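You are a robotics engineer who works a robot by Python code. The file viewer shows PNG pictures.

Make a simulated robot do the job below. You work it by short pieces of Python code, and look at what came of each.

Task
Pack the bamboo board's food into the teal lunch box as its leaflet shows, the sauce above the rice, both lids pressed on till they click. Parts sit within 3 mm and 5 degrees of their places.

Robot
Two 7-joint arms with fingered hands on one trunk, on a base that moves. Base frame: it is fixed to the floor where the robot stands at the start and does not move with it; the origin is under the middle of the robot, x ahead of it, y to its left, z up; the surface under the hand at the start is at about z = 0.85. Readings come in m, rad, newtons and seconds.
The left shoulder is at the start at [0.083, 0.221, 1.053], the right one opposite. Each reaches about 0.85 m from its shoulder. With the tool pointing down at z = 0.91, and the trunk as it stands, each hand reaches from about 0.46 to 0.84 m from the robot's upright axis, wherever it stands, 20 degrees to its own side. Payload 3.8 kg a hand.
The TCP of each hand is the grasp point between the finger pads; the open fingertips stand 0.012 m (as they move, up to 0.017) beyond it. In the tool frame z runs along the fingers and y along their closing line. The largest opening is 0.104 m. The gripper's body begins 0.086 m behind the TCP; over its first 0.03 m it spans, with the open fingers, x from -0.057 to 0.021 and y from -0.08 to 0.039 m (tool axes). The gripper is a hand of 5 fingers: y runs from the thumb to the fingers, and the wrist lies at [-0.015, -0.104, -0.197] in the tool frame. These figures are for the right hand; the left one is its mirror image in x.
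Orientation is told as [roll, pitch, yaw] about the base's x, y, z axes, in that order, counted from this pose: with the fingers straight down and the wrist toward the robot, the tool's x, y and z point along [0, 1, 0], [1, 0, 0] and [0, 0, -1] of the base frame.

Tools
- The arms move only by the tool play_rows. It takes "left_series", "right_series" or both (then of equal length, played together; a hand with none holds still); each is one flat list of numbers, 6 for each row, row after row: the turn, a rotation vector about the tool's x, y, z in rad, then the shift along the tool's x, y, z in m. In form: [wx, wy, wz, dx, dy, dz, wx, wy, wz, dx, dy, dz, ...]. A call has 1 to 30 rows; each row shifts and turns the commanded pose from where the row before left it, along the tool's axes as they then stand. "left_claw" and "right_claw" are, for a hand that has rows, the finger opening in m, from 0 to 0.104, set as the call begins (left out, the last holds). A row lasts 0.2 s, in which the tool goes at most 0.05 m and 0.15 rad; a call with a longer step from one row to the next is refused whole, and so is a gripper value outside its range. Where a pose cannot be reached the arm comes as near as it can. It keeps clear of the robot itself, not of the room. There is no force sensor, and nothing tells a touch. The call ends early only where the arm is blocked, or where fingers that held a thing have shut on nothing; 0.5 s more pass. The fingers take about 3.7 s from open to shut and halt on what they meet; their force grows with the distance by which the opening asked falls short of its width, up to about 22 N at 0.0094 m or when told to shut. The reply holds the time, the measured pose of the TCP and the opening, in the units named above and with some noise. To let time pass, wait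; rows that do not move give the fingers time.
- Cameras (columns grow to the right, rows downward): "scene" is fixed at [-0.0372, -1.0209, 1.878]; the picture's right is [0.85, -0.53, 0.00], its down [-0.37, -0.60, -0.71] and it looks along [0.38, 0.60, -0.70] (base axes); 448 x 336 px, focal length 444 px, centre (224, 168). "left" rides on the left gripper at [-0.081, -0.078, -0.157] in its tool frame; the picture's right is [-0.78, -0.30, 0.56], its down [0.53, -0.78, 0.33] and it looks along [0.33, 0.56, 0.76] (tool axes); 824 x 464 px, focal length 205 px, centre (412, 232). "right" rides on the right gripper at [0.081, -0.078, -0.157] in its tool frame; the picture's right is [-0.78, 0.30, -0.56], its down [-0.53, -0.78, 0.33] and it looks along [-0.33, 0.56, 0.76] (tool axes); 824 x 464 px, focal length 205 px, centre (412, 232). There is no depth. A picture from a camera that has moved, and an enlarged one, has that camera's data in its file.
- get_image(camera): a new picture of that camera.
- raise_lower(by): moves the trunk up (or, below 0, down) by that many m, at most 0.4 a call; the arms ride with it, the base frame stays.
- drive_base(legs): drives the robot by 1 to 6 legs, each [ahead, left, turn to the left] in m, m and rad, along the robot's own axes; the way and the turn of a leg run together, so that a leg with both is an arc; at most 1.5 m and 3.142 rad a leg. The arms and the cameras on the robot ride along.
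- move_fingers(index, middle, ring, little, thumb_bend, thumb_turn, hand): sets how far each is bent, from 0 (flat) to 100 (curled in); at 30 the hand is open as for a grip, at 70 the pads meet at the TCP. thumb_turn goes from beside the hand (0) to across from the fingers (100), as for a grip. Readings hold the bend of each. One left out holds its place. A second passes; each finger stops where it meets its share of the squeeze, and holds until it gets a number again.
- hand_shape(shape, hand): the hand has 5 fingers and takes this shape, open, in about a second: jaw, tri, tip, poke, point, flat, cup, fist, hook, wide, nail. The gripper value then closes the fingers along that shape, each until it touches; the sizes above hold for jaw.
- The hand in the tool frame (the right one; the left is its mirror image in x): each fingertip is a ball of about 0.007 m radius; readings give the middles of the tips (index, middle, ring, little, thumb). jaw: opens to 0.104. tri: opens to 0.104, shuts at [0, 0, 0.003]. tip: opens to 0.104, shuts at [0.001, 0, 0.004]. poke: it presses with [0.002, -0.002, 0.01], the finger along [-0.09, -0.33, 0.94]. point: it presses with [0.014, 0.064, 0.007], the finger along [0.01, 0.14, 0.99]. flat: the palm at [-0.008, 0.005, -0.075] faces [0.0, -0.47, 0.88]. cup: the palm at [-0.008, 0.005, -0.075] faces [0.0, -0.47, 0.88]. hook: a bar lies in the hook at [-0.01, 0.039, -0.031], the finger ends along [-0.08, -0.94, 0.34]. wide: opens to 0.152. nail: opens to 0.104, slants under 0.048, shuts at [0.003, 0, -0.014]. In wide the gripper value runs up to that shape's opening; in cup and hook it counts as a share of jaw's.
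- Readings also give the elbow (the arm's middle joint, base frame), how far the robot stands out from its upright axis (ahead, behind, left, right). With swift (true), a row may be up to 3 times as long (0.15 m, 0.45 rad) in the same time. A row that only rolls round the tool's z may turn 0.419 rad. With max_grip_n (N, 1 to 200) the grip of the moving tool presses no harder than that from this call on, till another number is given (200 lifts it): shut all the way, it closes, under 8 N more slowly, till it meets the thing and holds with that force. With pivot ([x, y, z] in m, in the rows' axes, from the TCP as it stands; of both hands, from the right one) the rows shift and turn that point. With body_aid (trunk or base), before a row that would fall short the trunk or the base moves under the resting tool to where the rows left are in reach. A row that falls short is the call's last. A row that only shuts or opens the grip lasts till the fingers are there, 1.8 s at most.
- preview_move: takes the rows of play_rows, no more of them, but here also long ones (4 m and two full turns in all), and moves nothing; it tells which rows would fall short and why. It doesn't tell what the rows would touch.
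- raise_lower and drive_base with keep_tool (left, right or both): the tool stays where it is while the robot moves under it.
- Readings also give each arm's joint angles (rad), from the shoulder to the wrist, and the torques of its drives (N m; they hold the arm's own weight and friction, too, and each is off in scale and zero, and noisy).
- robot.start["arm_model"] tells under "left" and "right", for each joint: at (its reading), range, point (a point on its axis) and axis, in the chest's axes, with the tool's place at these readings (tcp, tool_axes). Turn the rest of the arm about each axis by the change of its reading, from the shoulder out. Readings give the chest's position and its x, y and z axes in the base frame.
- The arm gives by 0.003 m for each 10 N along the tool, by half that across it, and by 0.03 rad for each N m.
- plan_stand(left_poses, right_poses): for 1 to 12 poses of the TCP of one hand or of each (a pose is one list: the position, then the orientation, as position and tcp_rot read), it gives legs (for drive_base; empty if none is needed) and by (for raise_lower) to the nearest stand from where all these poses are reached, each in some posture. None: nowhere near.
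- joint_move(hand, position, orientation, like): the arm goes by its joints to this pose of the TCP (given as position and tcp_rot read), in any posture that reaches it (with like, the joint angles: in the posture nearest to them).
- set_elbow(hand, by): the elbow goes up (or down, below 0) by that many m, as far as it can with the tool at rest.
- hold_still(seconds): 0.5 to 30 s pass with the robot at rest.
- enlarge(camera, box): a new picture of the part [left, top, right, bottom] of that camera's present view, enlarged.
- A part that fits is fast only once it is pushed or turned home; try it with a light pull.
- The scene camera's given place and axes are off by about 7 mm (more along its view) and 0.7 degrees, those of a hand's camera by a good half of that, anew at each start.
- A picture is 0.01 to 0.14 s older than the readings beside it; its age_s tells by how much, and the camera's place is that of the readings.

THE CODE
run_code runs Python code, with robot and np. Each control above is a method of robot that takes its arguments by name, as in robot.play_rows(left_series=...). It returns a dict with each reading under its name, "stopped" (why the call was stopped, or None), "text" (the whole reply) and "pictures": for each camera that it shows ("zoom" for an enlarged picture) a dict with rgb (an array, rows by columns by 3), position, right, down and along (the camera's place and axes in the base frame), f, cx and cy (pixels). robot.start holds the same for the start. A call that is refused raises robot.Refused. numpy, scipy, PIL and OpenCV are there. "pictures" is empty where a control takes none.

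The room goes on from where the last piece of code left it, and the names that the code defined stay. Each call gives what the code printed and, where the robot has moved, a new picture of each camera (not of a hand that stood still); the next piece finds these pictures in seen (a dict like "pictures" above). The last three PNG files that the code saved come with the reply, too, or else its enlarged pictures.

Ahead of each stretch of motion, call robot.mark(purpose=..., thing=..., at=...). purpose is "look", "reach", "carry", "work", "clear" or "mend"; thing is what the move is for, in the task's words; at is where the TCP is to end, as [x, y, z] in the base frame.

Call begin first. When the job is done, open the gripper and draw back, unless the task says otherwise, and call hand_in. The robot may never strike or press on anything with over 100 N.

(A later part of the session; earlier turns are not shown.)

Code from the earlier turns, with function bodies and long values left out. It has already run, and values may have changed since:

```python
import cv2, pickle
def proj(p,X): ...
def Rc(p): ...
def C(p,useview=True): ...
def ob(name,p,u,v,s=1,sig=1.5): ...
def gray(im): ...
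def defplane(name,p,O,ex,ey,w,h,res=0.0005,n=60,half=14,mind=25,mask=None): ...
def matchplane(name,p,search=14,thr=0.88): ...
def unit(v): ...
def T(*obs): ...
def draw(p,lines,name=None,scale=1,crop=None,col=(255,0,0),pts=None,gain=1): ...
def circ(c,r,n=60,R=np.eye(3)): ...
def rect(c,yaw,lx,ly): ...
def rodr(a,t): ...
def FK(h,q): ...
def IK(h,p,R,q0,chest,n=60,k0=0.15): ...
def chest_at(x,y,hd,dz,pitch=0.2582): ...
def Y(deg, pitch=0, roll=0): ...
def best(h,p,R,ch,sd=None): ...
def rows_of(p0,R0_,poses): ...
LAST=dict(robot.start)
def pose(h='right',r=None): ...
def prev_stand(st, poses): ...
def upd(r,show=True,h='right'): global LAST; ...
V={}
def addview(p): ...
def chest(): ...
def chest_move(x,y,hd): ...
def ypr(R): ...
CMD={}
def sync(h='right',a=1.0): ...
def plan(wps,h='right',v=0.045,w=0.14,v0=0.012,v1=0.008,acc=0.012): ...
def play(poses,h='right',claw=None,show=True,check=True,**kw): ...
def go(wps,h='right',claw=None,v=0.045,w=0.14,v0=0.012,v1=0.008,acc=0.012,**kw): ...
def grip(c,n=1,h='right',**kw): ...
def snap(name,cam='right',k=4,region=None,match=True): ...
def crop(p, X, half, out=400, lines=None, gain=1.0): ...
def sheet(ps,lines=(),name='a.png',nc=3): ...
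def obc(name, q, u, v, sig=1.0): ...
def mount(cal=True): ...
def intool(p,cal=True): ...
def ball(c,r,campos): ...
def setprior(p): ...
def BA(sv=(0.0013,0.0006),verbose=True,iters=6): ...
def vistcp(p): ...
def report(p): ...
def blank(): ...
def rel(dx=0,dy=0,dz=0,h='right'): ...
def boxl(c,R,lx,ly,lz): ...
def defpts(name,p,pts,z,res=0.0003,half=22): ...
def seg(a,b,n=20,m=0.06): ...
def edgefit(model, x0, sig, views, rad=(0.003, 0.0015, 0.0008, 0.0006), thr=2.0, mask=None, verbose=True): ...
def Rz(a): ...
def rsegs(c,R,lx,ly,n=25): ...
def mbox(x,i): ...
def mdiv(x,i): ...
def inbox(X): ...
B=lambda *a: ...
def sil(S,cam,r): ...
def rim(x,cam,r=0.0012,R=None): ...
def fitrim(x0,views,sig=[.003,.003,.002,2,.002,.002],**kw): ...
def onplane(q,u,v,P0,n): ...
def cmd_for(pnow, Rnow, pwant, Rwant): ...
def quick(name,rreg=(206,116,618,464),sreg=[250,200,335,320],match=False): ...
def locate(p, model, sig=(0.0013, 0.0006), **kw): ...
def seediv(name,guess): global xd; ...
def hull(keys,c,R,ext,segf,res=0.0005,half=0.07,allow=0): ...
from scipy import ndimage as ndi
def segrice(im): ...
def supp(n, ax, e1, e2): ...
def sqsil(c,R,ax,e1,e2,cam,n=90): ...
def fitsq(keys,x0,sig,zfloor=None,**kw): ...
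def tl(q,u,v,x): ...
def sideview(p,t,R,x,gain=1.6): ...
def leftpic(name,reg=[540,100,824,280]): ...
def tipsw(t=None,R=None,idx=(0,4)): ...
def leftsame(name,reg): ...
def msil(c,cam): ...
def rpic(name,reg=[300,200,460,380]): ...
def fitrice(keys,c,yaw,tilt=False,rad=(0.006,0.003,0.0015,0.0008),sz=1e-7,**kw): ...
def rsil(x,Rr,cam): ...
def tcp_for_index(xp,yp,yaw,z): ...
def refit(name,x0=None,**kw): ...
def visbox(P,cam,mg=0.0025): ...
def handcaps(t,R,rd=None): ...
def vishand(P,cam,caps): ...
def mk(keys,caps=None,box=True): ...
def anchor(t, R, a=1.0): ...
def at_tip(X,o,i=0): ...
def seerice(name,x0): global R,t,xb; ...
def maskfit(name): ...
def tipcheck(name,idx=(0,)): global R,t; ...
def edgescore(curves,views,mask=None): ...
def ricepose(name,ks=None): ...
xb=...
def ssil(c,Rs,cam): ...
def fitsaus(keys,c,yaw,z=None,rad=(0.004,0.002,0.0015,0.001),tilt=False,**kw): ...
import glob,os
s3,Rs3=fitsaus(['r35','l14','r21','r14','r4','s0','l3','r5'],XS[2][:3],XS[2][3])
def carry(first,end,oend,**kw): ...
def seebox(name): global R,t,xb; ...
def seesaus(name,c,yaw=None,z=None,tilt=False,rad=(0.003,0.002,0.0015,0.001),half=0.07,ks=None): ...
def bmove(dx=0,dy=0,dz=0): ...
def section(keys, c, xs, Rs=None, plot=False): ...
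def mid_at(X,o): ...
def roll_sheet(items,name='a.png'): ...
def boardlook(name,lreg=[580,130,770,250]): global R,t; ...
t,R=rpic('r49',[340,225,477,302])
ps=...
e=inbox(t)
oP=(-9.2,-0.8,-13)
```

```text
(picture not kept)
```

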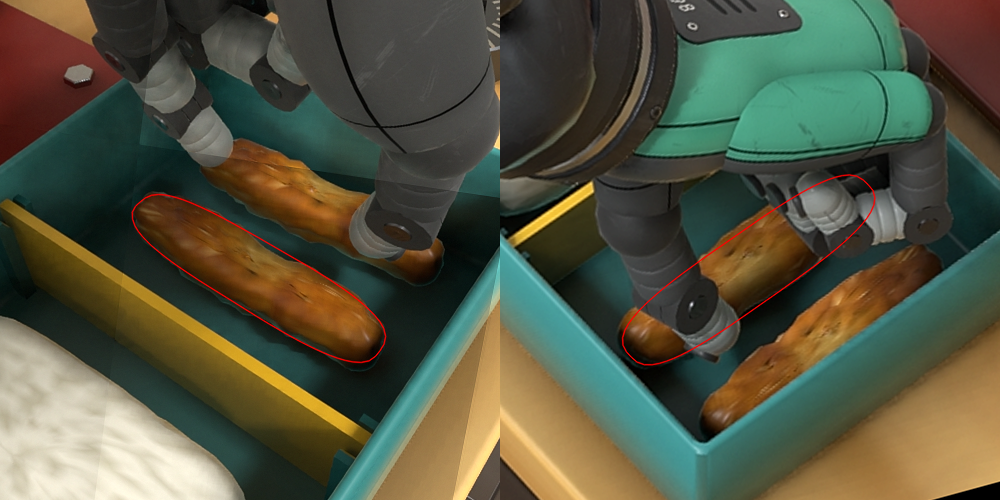

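```python
anchor(t,R)
go([mid_at(B(0.0005,-0.0527,-0.02),oP),mid_at(B(0.0005,-0.052,-0.028),oP),mid_at(B(0.0003,-0.049,-0.0305),oP),mid_at(B(0,-0.040,-0.031),oP)],v=0.003,v0=0.003,v1=0.001,acc=0.001)
seebox('53'); x,Rs=seesaus('53',B(0.001,-0.023,-0.034),z=0.8618); os.remove('a.png')
roll_sheet([('52',-0.0372),('53',inbox(x[:3])[1])],'b.png')
```

```text
t 158.0 stopped: None | pos [0.4395, -0.6068, 0.8687] rpy [-13.2  -0.8  -9.2] w 0.0421
   q [1.031, 2.114, -2.225, 1.281, 0.71, 0.403, 0.972] tau [-4.41, 7.35, 2.74, -3.44, 0.36, 0.22, 0.0] elbow [0.2437, -0.3473, 1.3009] base [0.1682, 0.1386, 0.346] chest [0.1543, 0.1317, 1.2411]
   rows 11 meas-cmd mm [-0.9 -1.1  0.5] deg [-0.02 -0.   -0.18]
[ 0.4464 -0.5672  0.8957 -9.1339]
seen tcp [ 0.4398 -0.6059  0.8688] [ -9.21  -0.88 -13.19] | minus cmd [-0.6 -0.2  0.6] [-0.01 -0.08 -0.19]
tips [array([ 27.6, -40.7, -30.4]), array([-28.7, -39.9, -30.4])]
fit n [29, 22] of [90, 90] median mm 0.32
sausage [  1.1 -24.6 -33.9] yaw -3.2 tilt 0.0
at 158 s; pictures: scene, right, z.png, b.png
```

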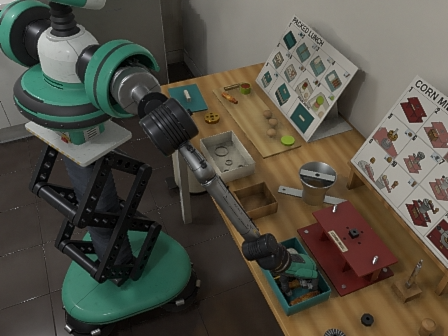

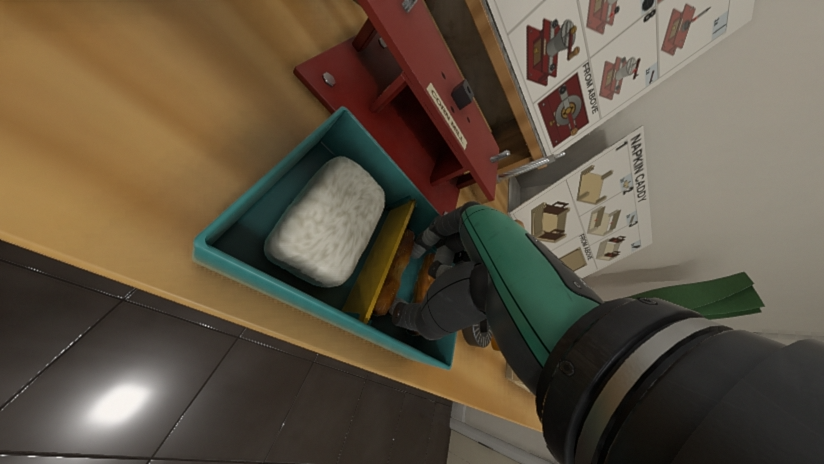

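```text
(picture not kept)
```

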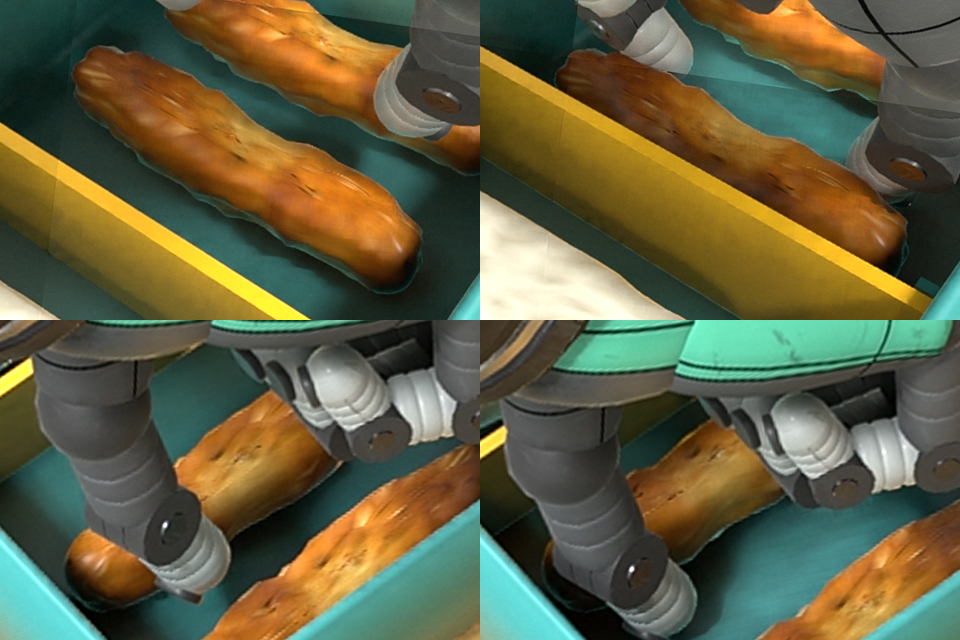

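```python
def outline(k,c,xs,xbx=None):
    Rs=Rz((xbx if xbx is not None else xb)[3]); pc=C(V[k]); o=np.full((len(xs),2),np.nan)
    for j,x_ in enumerate(xs):
        P0=np.array(c)+Rs@[x_,0,0]; v=Rs.T@(pc['position']-P0); n=unit([0,v[2],-v[1]]); s=np.arange(-0.0155,0.0155,0.0001)
        uv=(proj(pc,P0+s[:,None]*(Rs@n))-0.5).astype(np.float32); col=cv2.remap(V[k]['rgb'],uv[None,:,0],uv[None,:,1],cv2.INTER_LINEAR)[0].astype(float)+2
        m=col[:,0]/col[:,2]>1.25; teal=col[:,1]/col[:,0]>1.25; lab,n_=ndi.label(m)
        if n_==0: continue
        i=np.where(lab==1+np.argmax(np.bincount(lab)[1:]))[0]
        if teal[min(i[-1]+12,len(s)-1)]: o[j,0]=s[i[-1]]/n[1]
        if teal[max(i[0]-12,0)]: o[j,1]=s[i[0]]/n[1]
    return o
xs2=np.arange(-0.033,0.0331,0.003)
xb41=np.array([0.4463,-0.5683,0.8957,-9.23]); c41=xb41[:3]+Rz(xb41[3])@[0.001,-0.0434,-0.0335]
REF=outline('s41',c41,xs2,xb41); REF-=np.radians(-0.6)*xs2[:,None]
print('ref mid',np.nanmean(REF)*1000,'slope',np.degrees(np.polyfit(xs2,REF.mean(1),1)[0]))
def vsref(k,x0,y0):
    o=outline(k,B(x0,y0,-0.0335),xs2)-REF
    for j,n in enumerate(['left edge','right edge']):
        ok=np.isfinite(o[:,j])
        if ok.sum()>3: a,b=np.polyfit(xs2[ok],o[ok,j],1); print(k,n,'n',ok.sum(),'y %.1f yaw %.1f'%((y0+b)*1000,np.degrees(a)),'rms %.2f'%(np.std(o[ok,j]-a*xs2[ok]-b)*1000))
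vsref('s52',0.001,-0.0372); vsref('s53',0.001,-0.024); vsref('s53',0.0003,-0.0695)
```

```text
ref mid 0.12252193951128271 slope 0.9608016267065983
s52 left edge n 9 y -35.8 yaw -0.7 rms 0.03
s52 right edge n 11 y -37.9 yaw 0.6 rms 1.98
s53 left edge n 7 y -22.9 yaw 1.3 rms 0.16
s53 right edge n 9 y -24.2 yaw -0.7 rms 0.16
s53 left edge n 23 y -70.1 yaw 2.0 rms 0.12
s53 right edge n 23 y -62.3 yaw -1.5 rms 0.68
at 158 s; pictures: none, as the robot has not moved
```

```python
go([(bmove(-0.0005,0.0053,0),(-8.2,-0.8,-13))],v=0.0015,w=0.02)
robot.mark(purpose='clear',thing='sausage',at=list(B(0.04,-0.01,0.06)))
go([(bmove(0,-0.004,0.003),None),(bmove(0,-0.005,0.03),None),(B(0.012,-0.035,0.03),(-9.2,0,-8)),(B(0.045,-0.01,0.065),(-9.2,0,0))],v=0.025,v0=0.002,acc=0.005)
seebox('54'); vsref('s54',0.001,-0.019); vsref('s54',0.0003,-0.070)
x,Rs=seesaus('54',B(0.001,-0.019,-0.034),z=0.8618)
```

```text
t 159.4 stopped: None | pos [0.4401, -0.6012, 0.8691] rpy [-13.1  -0.9  -8.3] w 0.0421
   q [1.031, 2.124, -2.218, 1.3, 0.703, 0.401, 0.955] tau [-4.6, 6.63, 2.2, -3.71, 0.4, 0.32, 0.03] elbow [0.2422, -0.349, 1.2993] base [0.1682, 0.1386, 0.346] chest [0.1543, 0.1318, 1.2411]
   rows 4 meas-cmd mm [-0.6 -0.8  0.9] deg [-0.05 -0.12 -0.12]
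t 161.5 stopped: None | pos [0.4892, -0.5844, 0.9614] rpy [ 0.1  0.  -9.2] w 0.0421
   q [0.548, 2.133, -1.874, 1.239, 0.604, 0.709, 1.45] tau [-2.05, 12.16, 1.09, -4.16, 0.6, 0.08, -0.02] elbow [0.2906, -0.3302, 1.3545] base [0.1683, 0.1386, 0.346] chest [0.1546, 0.1318, 1.2411]
   rows 8 meas-cmd mm [-0.1 -0.2  0.7] deg [-0.02  0.    0.06]
[ 0.4464 -0.5672  0.8957 -9.2187]
seen tcp [ 0.4897 -0.5835  0.9602] [-9.25  0.03 -0.01] | minus cmd [ 0.4  0.7 -0.5] [-0.05  0.03 -0.01]
tips [array([73.3, -9.7, 60.4]), array([17. , -9.2, 61.4])]
s54 left edge n 23 y -20.7 yaw -0.3 rms 0.14
s54 right edge n 23 y -21.4 yaw 0.3 rms 0.26
s54 left edge n 23 y -70.0 yaw 2.0 rms 0.07
s54 right edge n 23 y -62.3 yaw -1.5 rms 0.65
fit n [56, 74] of [90, 90] median mm 0.30
sausage [ -0.4 -21.3 -33.9] yaw 0.7 tilt 0.0
at 162 s; pictures: scene, right, z.png, a.png
```

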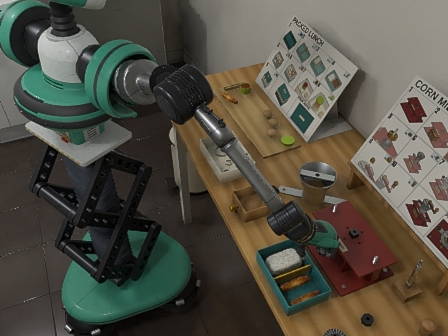

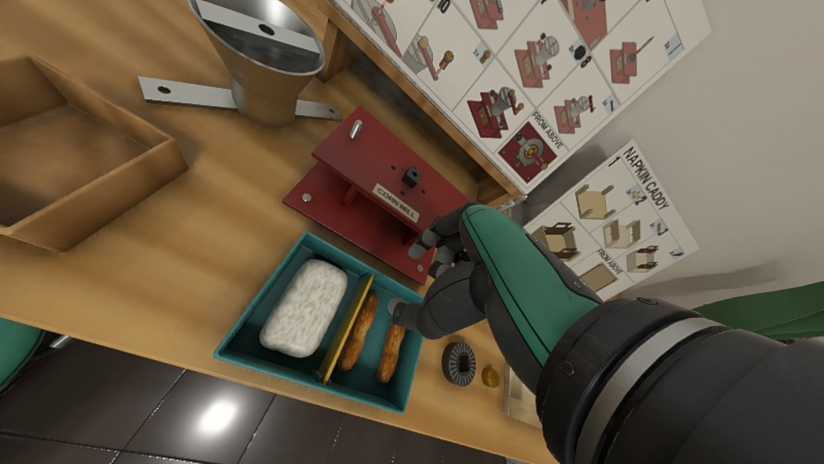

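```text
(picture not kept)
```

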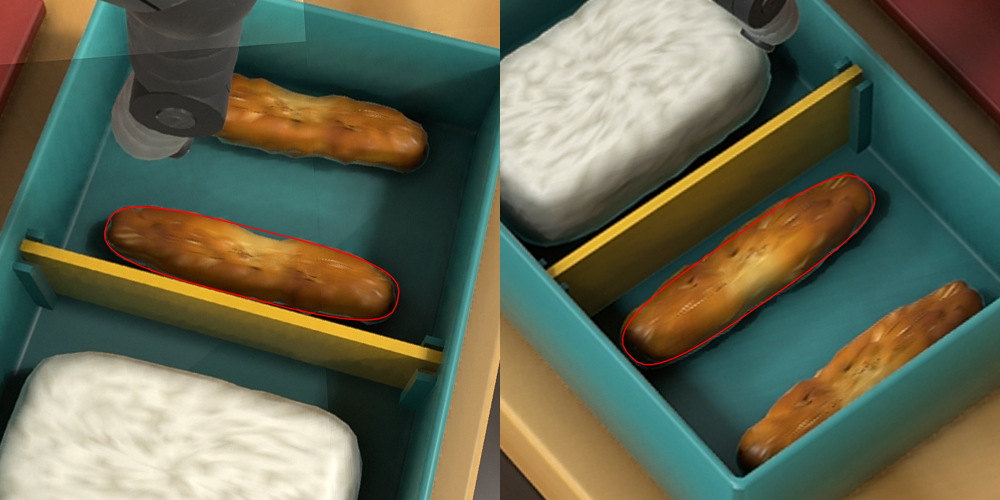

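```python
anchor(t,R); oP=(-8.2,-0.8,-13)
robot.mark(purpose='work',thing='sausage',at=list(B(0,-0.033,-0.027)))
go([mid_at(B(0.012,-0.035,0.03),(-9,0,-8)),mid_at(B(0.0003,-0.043,0.0),oP),mid_at(B(0.0003,-0.043,-0.024),oP),mid_at(B(0.0003,-0.040,-0.0305),oP)],v=0.025,v1=0.002,acc=0.005)
seebox('55'); m_=inbox(np.mean(tipsw(t,R),0))
go([(bmove(0.0003-m_[0],-0.033-m_[1],-0.0305-m_[2]),None)],v=0.002)
seebox('56')
robot.mark(purpose='clear',thing='sausage',at=list(B(0.04,-0.01,0.06)))
go([(bmove(0,-0.005,0.003),None),(bmove(0,-0.006,0.03),None),(B(0.012,-0.035,0.03),(-9.2,0,-8)),(B(0.055,0.0,0.07),(-9.2,0,0))],v=0.025,v0=0.002,acc=0.005)
seebox('57'); vsref('s57',0.0,-0.019); vsref('s57',0.0003,-0.070)
x,Rs=seesaus('57',B(0.0,-0.019,-0.034),z=0.8618); ricepose('57')
```

```text
t 163.4 stopped: None | pos [0.4378, -0.6068, 0.8698] rpy [-12.9  -0.9  -8.2] w 0.0421
   q [1.038, 2.112, -2.229, 1.267, 0.679, 0.422, 0.99] tau [-5.2, 7.55, 2.65, -3.39, 0.41, 0.15, -0.03] elbow [0.2446, -0.3511, 1.2976] base [0.1682, 0.1386, 0.346] chest [0.1543, 0.1317, 1.2409]
   rows 8 meas-cmd mm [-2.8 -1.1  1.1] deg [ 0.01 -0.06  0.05]
[ 0.4464 -0.5672  0.8957 -9.1259]
seen tcp [ 0.4397 -0.6059  0.8694] [ -8.14  -0.87 -12.94] | minus cmd [-0.9 -0.2  0.7] [ 0.06 -0.07  0.06]
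tips [array([ 27.6, -40.2, -29.8]), array([-28.7, -40.4, -29.8])]
t 164.5 stopped: None | pos [0.4406, -0.6006, 0.8684] rpy [-13.1  -0.9  -8.2] w 0.0421
   q [1.037, 2.129, -2.211, 1.306, 0.677, 0.396, 0.977] tau [-5.39, 7.21, 2.77, -3.36, 0.35, 0.2, -0.02] elbow [0.2419, -0.3475, 1.2992] base [0.1682, 0.1386, 0.346] chest [0.1544, 0.1317, 1.2409]
   rows 4 meas-cmd mm [-2.  -2.   0.4] deg [ 0.01 -0.06 -0.06]
[ 0.4464 -0.5672  0.8957 -9.1586]
seen tcp [ 0.4414 -0.5993  0.8691] [ -8.22  -0.87 -13.01] | minus cmd [-1.2 -0.7  1.2] [-0.02 -0.07 -0.01]
tips [array([ 28.2, -33.4, -30. ]), array([-28.1, -33.7, -30. ])]
t 166.8 stopped: None | pos [0.4988, -0.5781, 0.966] rpy [-0.1  0.1 -9.4] w 0.0421
   q [0.527, 2.154, -1.827, 1.276, 0.579, 0.679, 1.477] tau [-2.57, 11.81, 1.9, -4.6, 0.49, 0.2, 0.05] elbow [0.2908, -0.3291, 1.3581] base [0.1683, 0.1386, 0.346] chest [0.1546, 0.1318, 1.2409]
   rows 9 meas-cmd mm [-1.9 -2.2  0.3] deg [-0.2   0.11 -0.11]
[ 0.4465 -0.5672  0.8957 -9.2481]
seen tcp [ 0.4989 -0.5762  0.9654] [-9.34 -0.09 -0.47] | minus cmd [-1.8 -0.2 -0.3] [-0.14 -0.09 -0.47]
tips [array([81.2, -1. , 65.7]), array([24.9, -0.4, 66.6])]
s57 right edge n 23 y -17.4 yaw -0.0 rms 0.30
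s57 left edge n 23 y -69.9 yaw 2.0 rms 0.07
s57 right edge n 23 y -62.3 yaw -1.4 rms 0.68
fit n [43, 76] of [90, 90] median mm 0.28
sausage [ -0.4 -17.7 -33.9] yaw 0.6 tilt 0.0
fit n [88, 54] of [90, 90] median mm 0.21
rice [  0.5  44.8 -28.5] 2.2
at 167 s; pictures: scene, right, z.png, a.png
```

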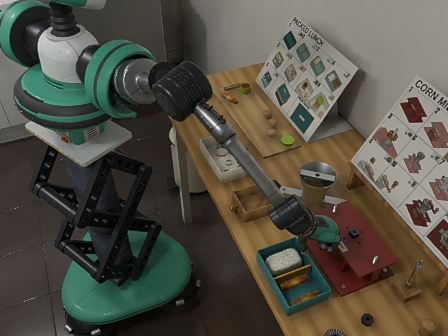

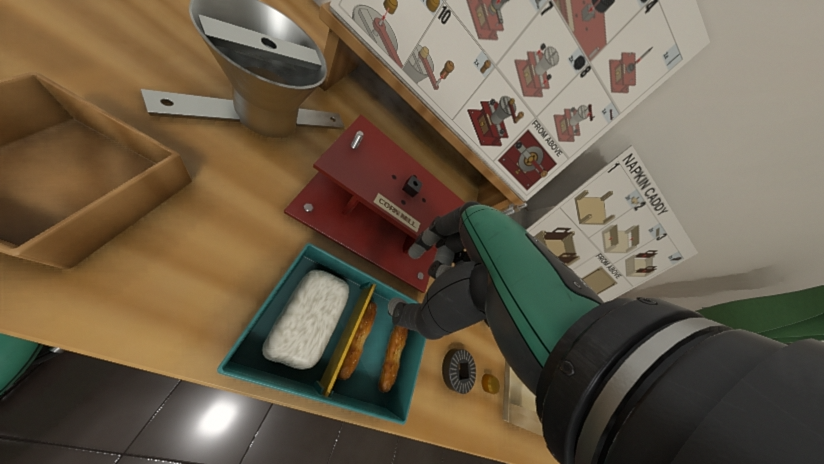

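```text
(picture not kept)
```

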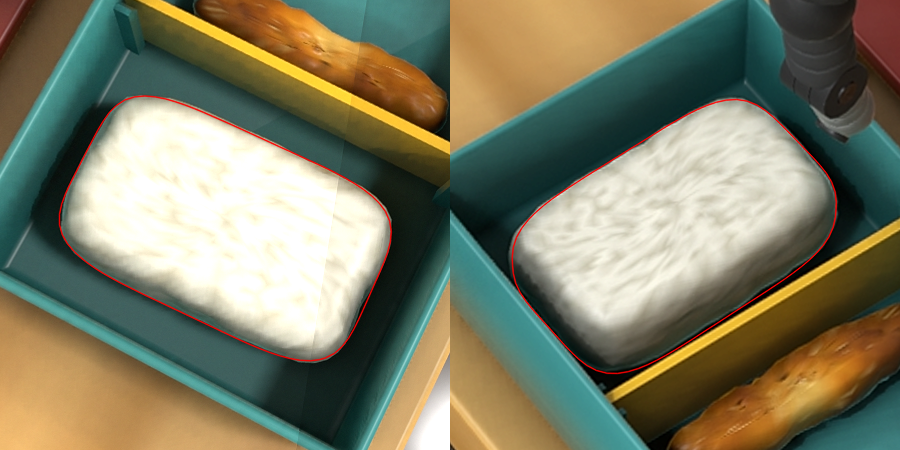

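```python
anchor(t,R,0.6)
robot.mark(purpose='reach',thing='sausage',at=[s3[0],s3[1],0.8725])
go([([0.59,-0.4,1.0],-8),([0.69,-0.17,1.0],0),([0.728,0.11,0.965],9),([s3[0],s3[1],0.905],s3[3]+90)],claw=0.027,v=0.047,w=0.12,v1=0.005,acc=0.007)
boardlook('58',[550,150,700,260])
s3,Rs3=fitsaus(['r58','l58'],s3[:3],s3[3]); print(s3)
tp=tipsw(t,R); print([(Rs3.T@(a-s3[:3])*1000).round(1) for a in tp])
cs=[crop(V[k],s3[:3]+[0,0,0.015],0.06,450,gain=1.3) for k in ['r58','l58']]
sheet([draw(q,[[ssil(s3,Rs3,q['position'])],[circ([a[0],a[1],0.869],0.007) for a in tp]]) for q in cs])
```

```text
t 173.3 stopped: None | pos [0.7311, 0.1853, 0.9033] rpy [-0.2  0.1 11.3] w 0.0265
   q [0.689, 0.559, -0.784, 1.751, 0.325, -1.415, 0.908] tau [17.07, 0.69, 4.71, 2.85, -0.58, 0.5, 0.05] elbow [0.4713, -0.132, 1.0432] base [0.1683, 0.1386, 0.346] chest [0.1546, 0.1319, 1.2406]
   rows 23 meas-cmd mm [-0.2 -0.7 -1.7] deg [-0.11  0.11 -0.17]
r58 {'L': 53, 'G': 0, 'C': 0, 'M': 0, 'D': 0, 'B': 0}
seen tcp [0.7315 0.1854 0.904 ] [11.34  0.1  -0.18] | minus cmd [ 0.2 -0.6 -1. ] [-0.06  0.1  -0.18]
fit n [72, 64] of [90, 90] median mm 0.33
[  0.7308   0.1857   0.8701 -78.7004   0.    ]
[array([ 0.4, 21. , 30.2]), array([  0.3, -21.7,  31. ])]
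at 173 s; pictures: scene, right, a.png
```

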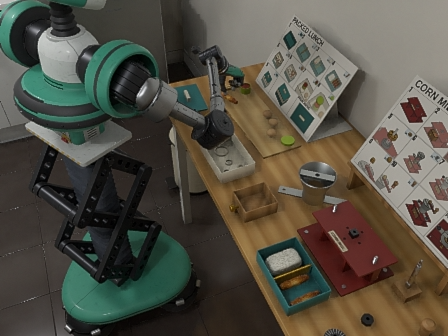

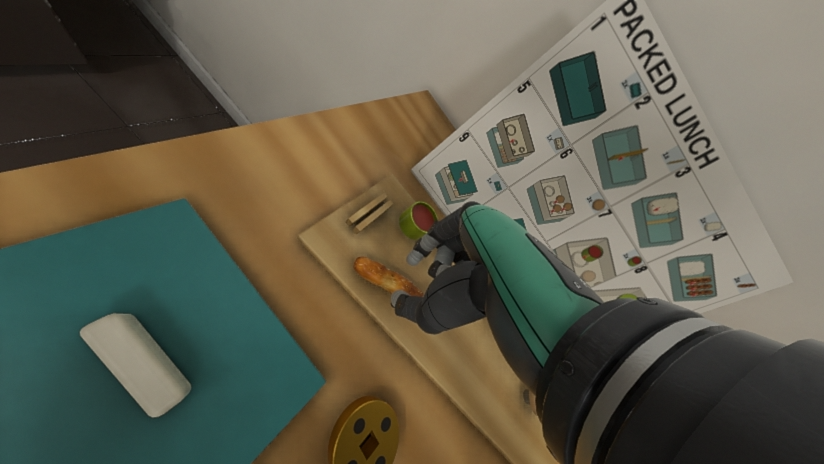

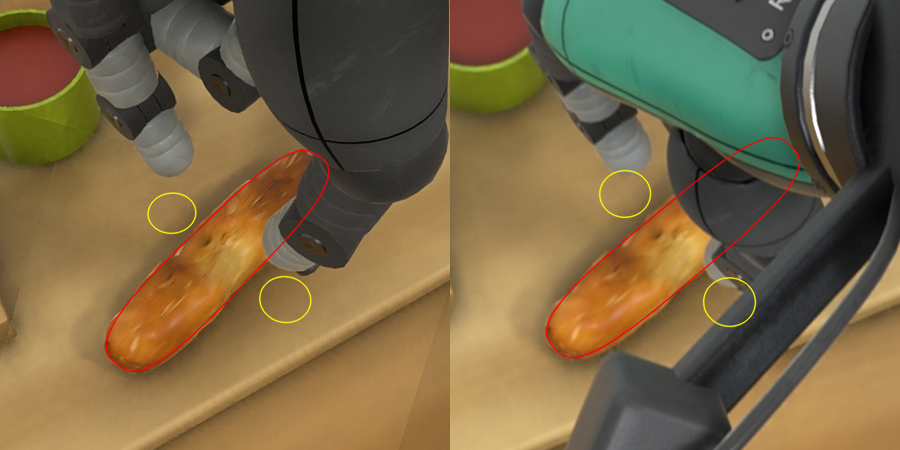

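```python
anchor(t,R,0.7)
go([([0.7312,0.1858,0.8725],None)],v=0.01,v1=0.003,acc=0.004)
grip(0.0,n=6,max_grip_n=5)
assert 0.012<LAST['right_gripper_width']<0.021
robot.mark(purpose='carry',thing='sausage',at=list(B(0,-0.045,-0.015)))
ps=plan([(rel(0,-0.002,0.035),11),([0.725,0.1,0.975],5),([0.68,-0.17,1.0],-28),([0.56,-0.41,0.995],-68),(B(0,-0.045,0.028),-99.2)],v=0.042,w=0.13,v0=0.003,v1=0.005,acc=0.007); play(ps)
print(LAST['right_fingertips'],LAST['right_bend'])
seebox('59'); x,Rs=seesaus('59',t+R@[0,0.0,0.004],tilt=True)
```

```text
t 174.5 stopped: None | pos [0.7299, 0.1857, 0.874] rpy [-0.2  0.1 11.3] w 0.0265
   q [0.649, 0.548, -0.801, 1.703, 0.284, -1.342, 0.922] tau [17.09, 1.31, 4.94, 3.0, -0.5, 0.44, 0.04] elbow [0.4634, -0.129, 1.0355] base [0.1682, 0.1386, 0.346] chest [0.1546, 0.132, 1.2406]
   rows 4 meas-cmd mm [-1.3 -0.1  1.5] deg [-0.11  0.11 -0.17]
t 176.4 stopped: None | pos [0.73, 0.1856, 0.8743] rpy [-0.2  0.1 11.3] w 0.0182
   q [0.649, 0.548, -0.801, 1.703, 0.284, -1.342, 0.922] tau [17.64, 0.78, 4.92, 2.81, -0.49, 0.47, 0.0] elbow [0.4634, -0.129, 1.0355] base [0.1682, 0.1386, 0.346] chest [0.1546, 0.132, 1.2406]
   rows 6 meas-cmd mm [-1.2 -0.2  1.8] deg [-0.11  0.11 -0.17]
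   bend [63.0, 99.0, 100.0, 100.0, 64.0, 100.0] tips [[0.0, 0.0162, 0.0043], [-0.0076, -0.0023, -0.0567], [-0.0254, -0.0046, -0.0629], [-0.0358, -0.0077, -0.0689], [0.0004, -0.0139, 0.0031]]
t 182.8 stopped: None | pos [0.4396, -0.6092, 0.9248] rpy [ -0.1   0.  -99.1] w 0.0171
   q [-0.675, 0.611, 1.321, 1.518, 0.319, -1.464, 1.044] tau [-3.9, 8.67, 4.88, 2.73, -0.62, 0.39, 0.05] elbow [0.1971, -0.2903, 1.0677] base [0.1682, 0.1386, 0.346] chest [0.1544, 0.1318, 1.2411]
   rows 28 meas-cmd mm [0.4 2.5 1.1] deg [ 0.08  0.   -0.06]
[[0.0004, 0.0168, 0.0033], [-0.0076, -0.0023, -0.0567], [-0.0254, -0.0047, -0.0642], [-0.0372, -0.0057, -0.0689], [0.0008, -0.0141, 0.0026]] [63.0, 99.0, 100.0, 100.0, 65.0, 100.0]
[ 0.4465 -0.5672  0.8957 -9.2051]
seen tcp [ 0.4402 -0.6111  0.9247] [-99.19  -0.01  -0.01] | minus cmd [1.  0.5 1. ] [ 0.01 -0.01 -0.01]
tips [array([  1.2, -61.1,  25.7]), array([  1.6, -30.2,  26.4])]
fit n [47, 9] of [90, 90] median mm 0.20
sausage [  5.6 -43.4  30.1] yaw 4.0 tilt -10.3
at 183 s; pictures: scene, right, z.png, a.png
```

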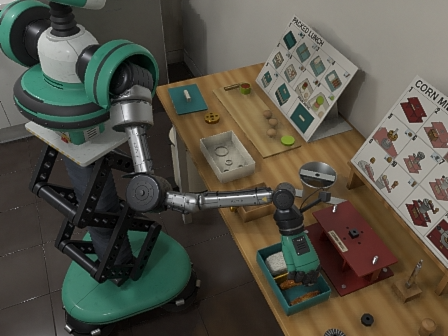

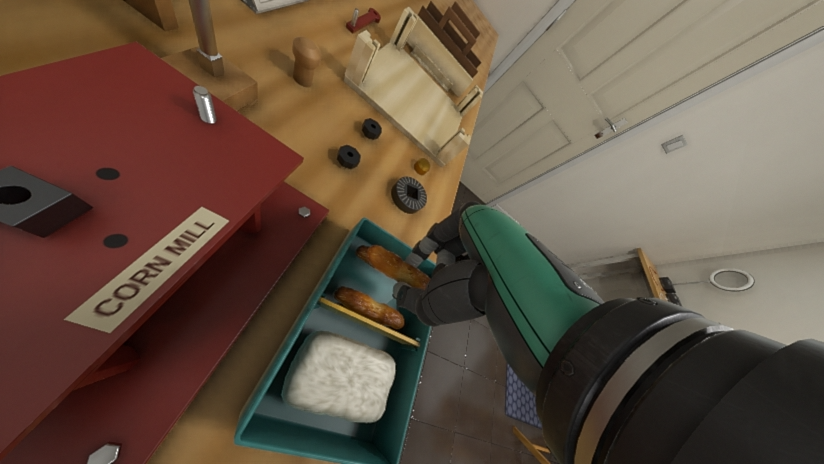

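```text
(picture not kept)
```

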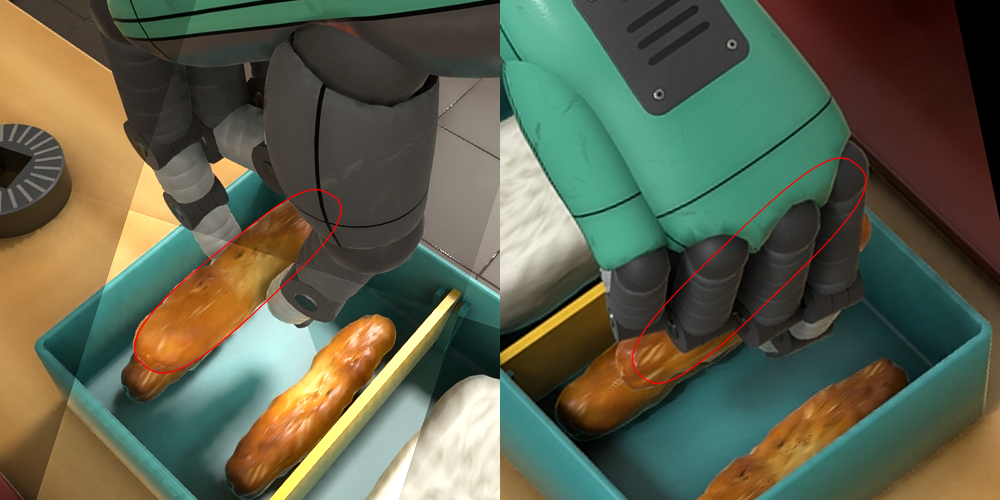

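```python
c0=np.mean(tipsw(t,R),0)-[0,0,0.0005]
x,Rs=fitsaus(['r59'],c0,xb[3]-4,z=c0[2],rad=(0.002,0.0015,0.001),mask=mk(['r59'],handcaps(t,R)))
print((inbox(x[:3])*1000).round(1),x[3]-xb[3])
cs=[crop(V[k],c0,0.052,700,gain=1.5) for k in ['r59','s59']]; sheet([draw(q,[[ssil(x,Rs,q['position'])]]) for q in cs])
```

```text
fit n [42] of [90] median mm 0.17
[  2.  -45.8  25.5] -2.63158228904158
at 183 s; pictures: a.png
```

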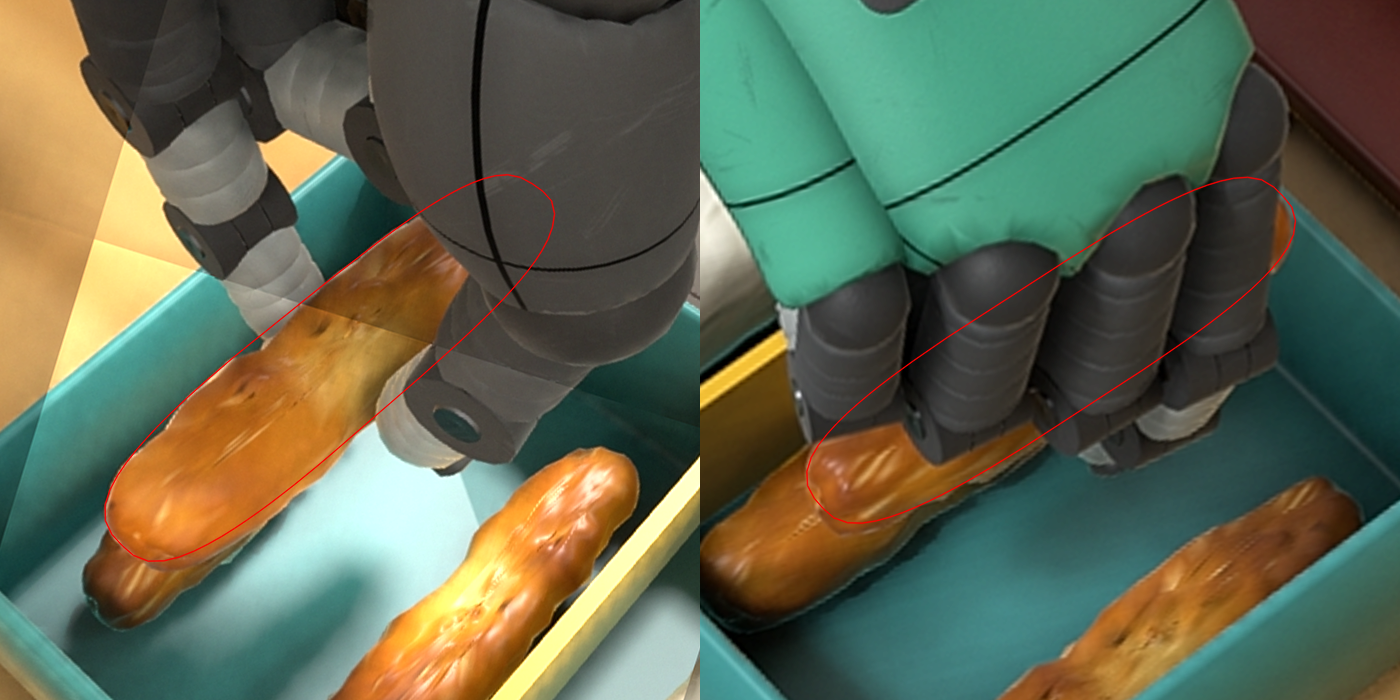

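```python
e=inbox(t)
go([(bmove(-0.0013,0.0011,-0.02),-97.7),(bmove(-0.0013,0.0011,-0.014-e[2]),-97.7)],v=0.012,v1=0.002,acc=0.003)
seebox('60')
robot.mark(purpose='clear',thing='sausage',at=list(B(0.05,0.03,0.07)))
grip(0.0215,n=3)
go([(bmove(0,0,0.03),None),(B(0.012,-0.025,0.04),-92),(B(0.05,0.03,0.075),-75)],v=0.025,v0=0.004,acc=0.005,max_grip_n=200)
seebox('61'); vsref('s61',0.0,-0.018); vsref('s61',0.0003,-0.070)
for y in (-0.0177,-0.0697,-0.045): x,Rs=seesaus('61',B(0.0,y,-0.034),z=0.8618,rad=(0.002,0.0015,0.001))
```

```text
t 184.2 stopped: None | pos [0.4368, -0.6106, 0.8825] rpy [  0.1   0.  -97.9] w 0.018
   q [-0.66, 0.579, 1.25, 1.464, 0.304, -1.356, 1.063] tau [-4.41, 8.58, 5.17, 2.58, -0.51, 0.4, -0.01] elbow [0.1944, -0.2824, 1.0593] base [0.1682, 0.1386, 0.346] chest [0.1544, 0.1317, 1.2408]
   rows 5 meas-cmd mm [-1.3 -0.2  1.8] deg [-0.22  0.    0.06]
[ 0.4465 -0.5672  0.8957 -9.1845]
seen tcp [ 0.4397 -0.6095  0.8843] [-97.94  -0.04   0.04] | minus cmd [1.6 0.9 3.6] [-0.24 -0.04  0.04]
tips [array([  0.8, -59.6, -14.7]), array([  0.5, -28.7, -14. ])]
t 185.0 stopped: None | pos [0.4368, -0.6107, 0.8828] rpy [  0.2   0.  -97.9] w 0.0209
   q [-0.66, 0.581, 1.25, 1.464, 0.304, -1.356, 1.063] tau [-4.1, 8.53, 5.11, 2.66, -0.56, 0.4, -0.01] elbow [0.1944, -0.2824, 1.0593] base [0.1682, 0.1386, 0.346] chest [0.1544, 0.1317, 1.2408]
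   rows 3 meas-cmd mm [-1.3 -0.3  2.1] deg [-0.22  0.    0.17]
   bend [62.0, 99.0, 100.0, 100.0, 63.0, 100.0] tips [[-0.0001, 0.0185, 0.0042], [-0.0076, -0.0023, -0.0567], [-0.0254, -0.0047, -0.0642], [-0.0372, -0.0057, -0.0689], [0.001, -0.0158, 0.0028]]
t 187.2 stopped: None | pos [0.502, -0.5466, 0.9726] rpy [  0.   -0.4 -75.1] w 0.0209
   q [-0.738, 0.597, 1.337, 1.782, 0.499, -1.468, 0.81] tau [-2.69, 7.5, 5.54, 2.07, -0.45, 0.48, 0.04] elbow [0.1876, -0.2948, 1.0749] base [0.1683, 0.1386, 0.346] chest [0.1547, 0.1322, 1.2395]
   rows 9 meas-cmd mm [ 1.3 -1.   1.9] deg [-0.11 -0.4   0.  ]
[ 0.4464 -0.5672  0.8957 -9.2191]
seen tcp [ 0.5017 -0.546   0.9738] [-75.26  -0.44   0.03] | minus cmd [ 1.1 -0.4  3.1] [-0.26 -0.44  0.03]
tips [array([58.6, 12.9, 74. ]), array([45.7, 44.7, 75.2])]
s61 left edge n 4 y -16.6 yaw -0.4 rms 0.05
s61 right edge n 23 y -17.4 yaw -0.1 rms 0.30
s61 left edge n 23 y -70.0 yaw 2.0 rms 0.08
s61 right edge n 23 y -62.3 yaw -1.5 rms 0.66
fit n [8, 78] of [90, 90] median mm 0.28
sausage [ -1.3 -17.2 -33.9] yaw -0.7 tilt 0.0
fit n [28, 43] of [90, 90] median mm 0.45
sausage [  0.3 -69.4 -33.9] yaw 2.4 tilt 0.0
fit n [25, 22] of [90, 90] median mm 0.29
sausage [ -0.7 -44.8 -33.9] yaw 1.4 tilt 0.0
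at 187 s; pictures: scene, right, z.png, a.png
```

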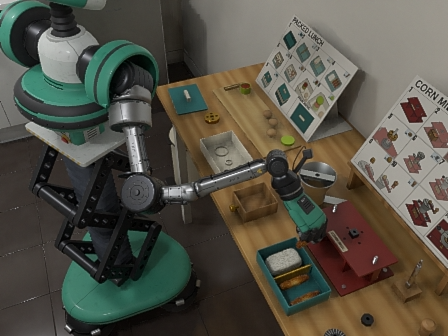

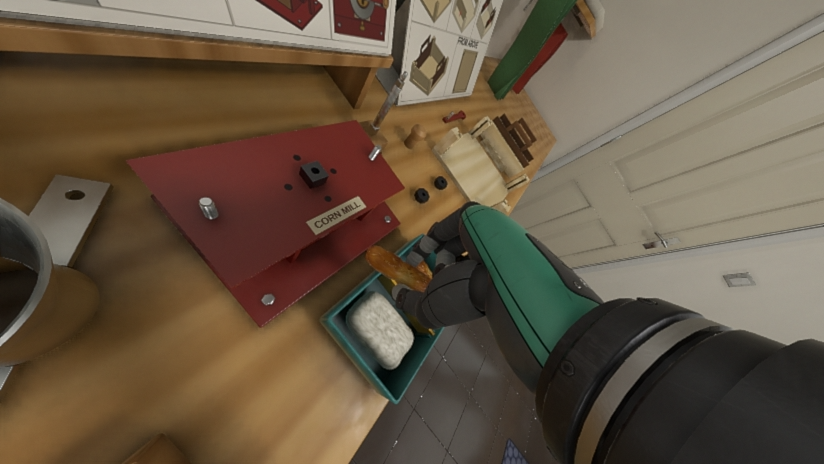

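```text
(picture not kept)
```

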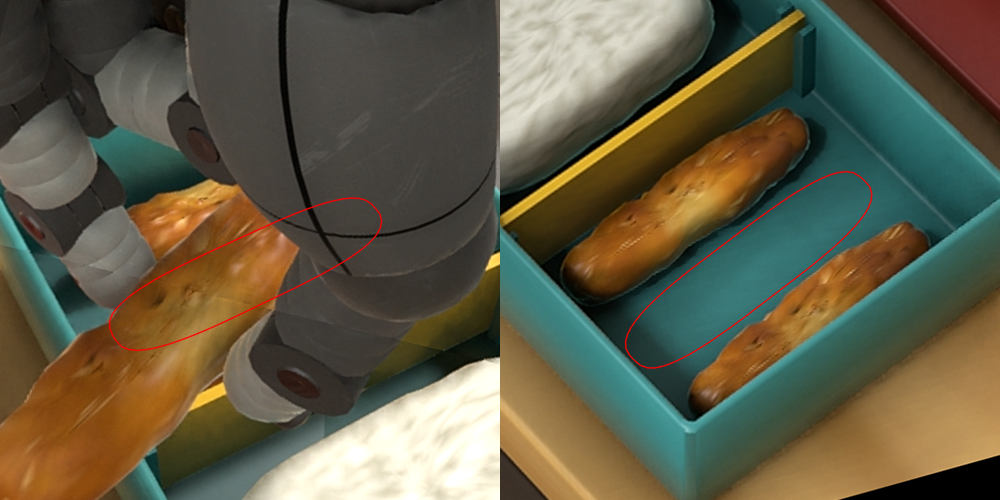

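```python
robot.mark(purpose='mend',thing='sausage',at=list(B(0,-0.045,-0.014)))
anchor(t,R,0.8)
ps=[CMD['right']]*2+plan([(B(0.012,-0.025,0.045),-92),(B(-0.0005,-0.0432,0.015),-97.6),(B(-0.0005,-0.0432,-0.010),-97.6)],v=0.022,v0=0.003,v1=0.002,acc=0.004)
play(ps,claw=0.0,max_grip_n=5)
seebox('62')
c0=np.mean(tipsw(t,R),0)-[0,0,0.0005]
x,Rs=fitsaus(['r62'],c0,xb[3]-1,z=c0[2],rad=(0.002,0.0015,0.001),mask=mk(['r62'],handcaps(t,R)))
print((inbox(x[:3])*1000).round(1),x[3]-xb[3])
cs=[crop(V[k],c0,0.052,600,gain=1.5) for k in ['r62','s62']]; sheet([draw(q,[[ssil(x,Rs,q['position'])]]) for q in cs])
```

```text
t 190.7 stopped: None | pos [0.4377, -0.6102, 0.8847] rpy [  0.   -0.1 -97.3] w 0.0184
   q [-0.653, 0.574, 1.258, 1.475, 0.298, -1.36, 1.047] tau [-3.61, 8.86, 4.66, 2.64, -0.61, 0.48, 0.0] elbow [0.1931, -0.2818, 1.0586] base [0.1682, 0.1386, 0.346] chest [0.1553, 0.132, 1.2419]
   rows 13 meas-cmd mm [-1.3 -0.4 -1. ] deg [ 0.25 -0.06  0.  ]
[ 0.4465 -0.5672  0.8957 -9.1858]
seen tcp [ 0.4397 -0.6089  0.8867] [-97.43  -0.11   0.09] | minus cmd [0.7 0.9 1. ] [ 0.17 -0.11  0.09]
tips [array([  1.1, -59.4, -12.6]), array([  0.2, -27.8, -11.5])]
fit n [46] of [90] median mm 0.24
[  1.6 -43.7 -12.5] 2.4968634724829073
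at 191 s; pictures: scene, right, z.png, a.png
```

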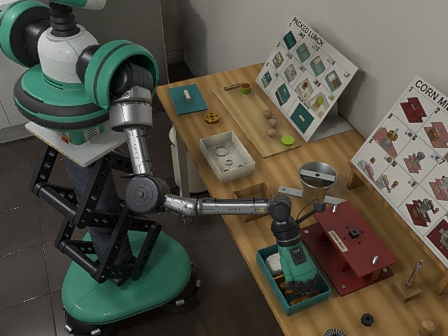

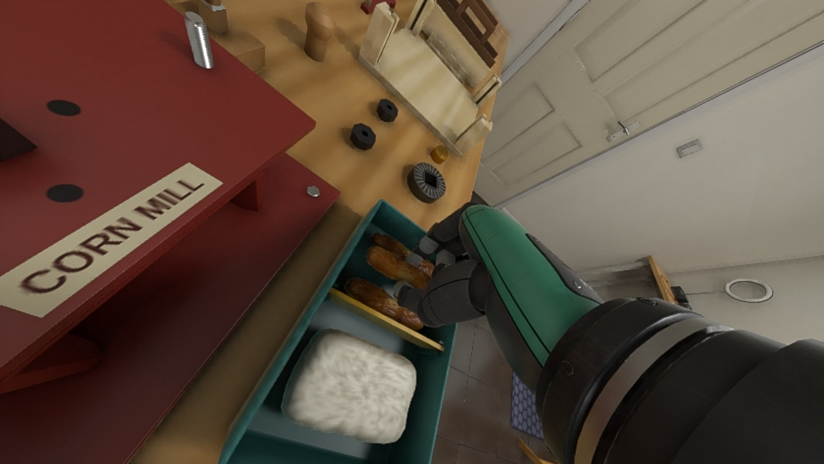

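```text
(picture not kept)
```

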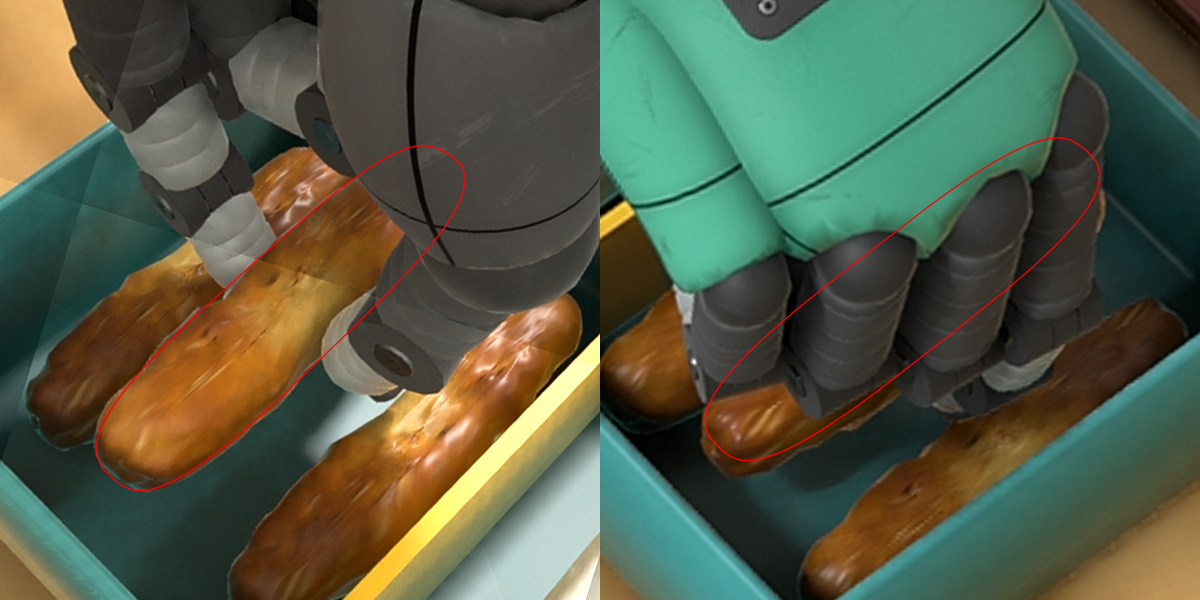

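```python
ks=['r62','s62']; m1=mk(ks,handcaps(t,R)); qs=cs[1]
def m2(i,P,uv):
    if i==0: return m1(i,P,uv)
    u=proj(qs,P); return ((u[:,1]>405)&(u[:,0]<280))|((u[:,0]>497)&(u[:,1]>185)&(u[:,1]<235))
x,Rs=fitsaus(ks,B(0.001,-0.045,-0.0145),xb[3]+1,tilt=True,rad=(0.0015,0.001,0.001),mask=m2)
print((inbox(x[:3])*1000).round(1),x[3]-xb[3],x[4])
sheet([cv2.resize(draw(q,[[ssil(x,Rs,q['position'])]]),(450,450),interpolation=cv2.INTER_AREA) for q in cs])
```

```text
fit n [46, 26] of [90, 90] median mm 0.21
[  0.2 -45.5 -15.5] 0.20058892122973937 1.7300705223996635
at 191 s; pictures: a.png
```

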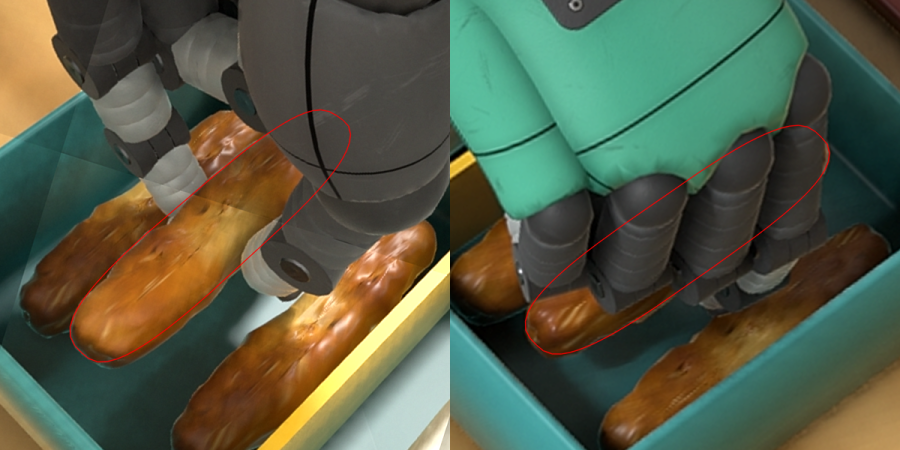

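```python
go([(bmove(0,0,-0.0035),None)],v=0.002,show=False)
robot.mark(purpose='clear',thing='sausage',at=list(B(0.05,0.03,0.07)))
grip(0.026,n=3,max_grip_n=200)
seebox('63')
cs=[crop(V[k],B(0,-0.045,-0.03),0.052,450,gain=1.5) for k in ['r63','s63']]; sheet([draw(q,[[ssil(B(0,-0.045,-0.0339),Rz(xb[3]),q['position'])]]) for q in cs])
```

```text
t 192.9 stopped: None | pos [0.438, -0.6102, 0.8802] rpy [  0.   -0.1 -97.3] w 0.0241
   q [-0.649, 0.571, 1.253, 1.471, 0.295, -1.353, 1.049] tau [-4.16, 8.36, 4.82, 2.6, -0.54, 0.39, -0.02] elbow [0.1938, -0.2839, 1.0608] base [0.1682, 0.1386, 0.346] chest [0.1554, 0.132, 1.2419]
   rows 3 meas-cmd mm [-1.  -0.4 -2. ] deg [ 0.25 -0.06  0.  ]
   bend [60.0, 99.0, 100.0, 100.0, 63.0, 100.0] tips [[0.0, 0.0204, 0.0044], [-0.0076, -0.0023, -0.0567], [-0.0254, -0.0047, -0.0642], [-0.0372, -0.0057, -0.0689], [0.0007, -0.0172, 0.0029]]
[ 0.4465 -0.5672  0.8957 -9.1824]
seen tcp [ 0.4395 -0.6088  0.8833] [-97.42  -0.14   0.17] | minus cmd [0.5 1.1 1.1] [ 0.18 -0.14  0.17]
tips [array([  0.4, -62.5, -16.7]), array([ -0.1, -24.9, -15.3])]
at 193 s; pictures: scene, right, z.png, a.png
```

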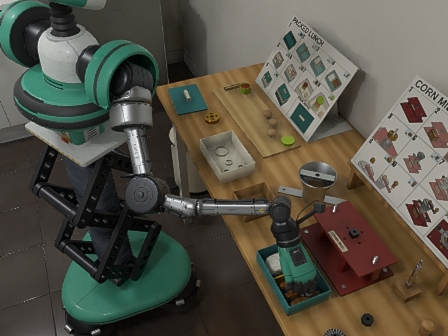

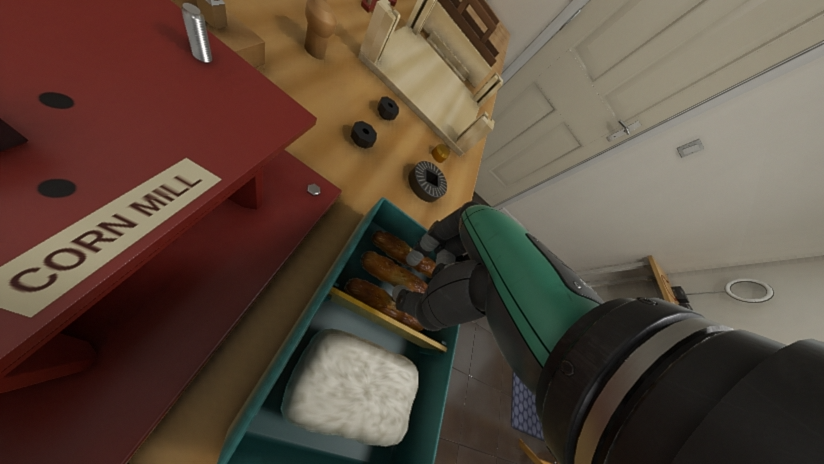

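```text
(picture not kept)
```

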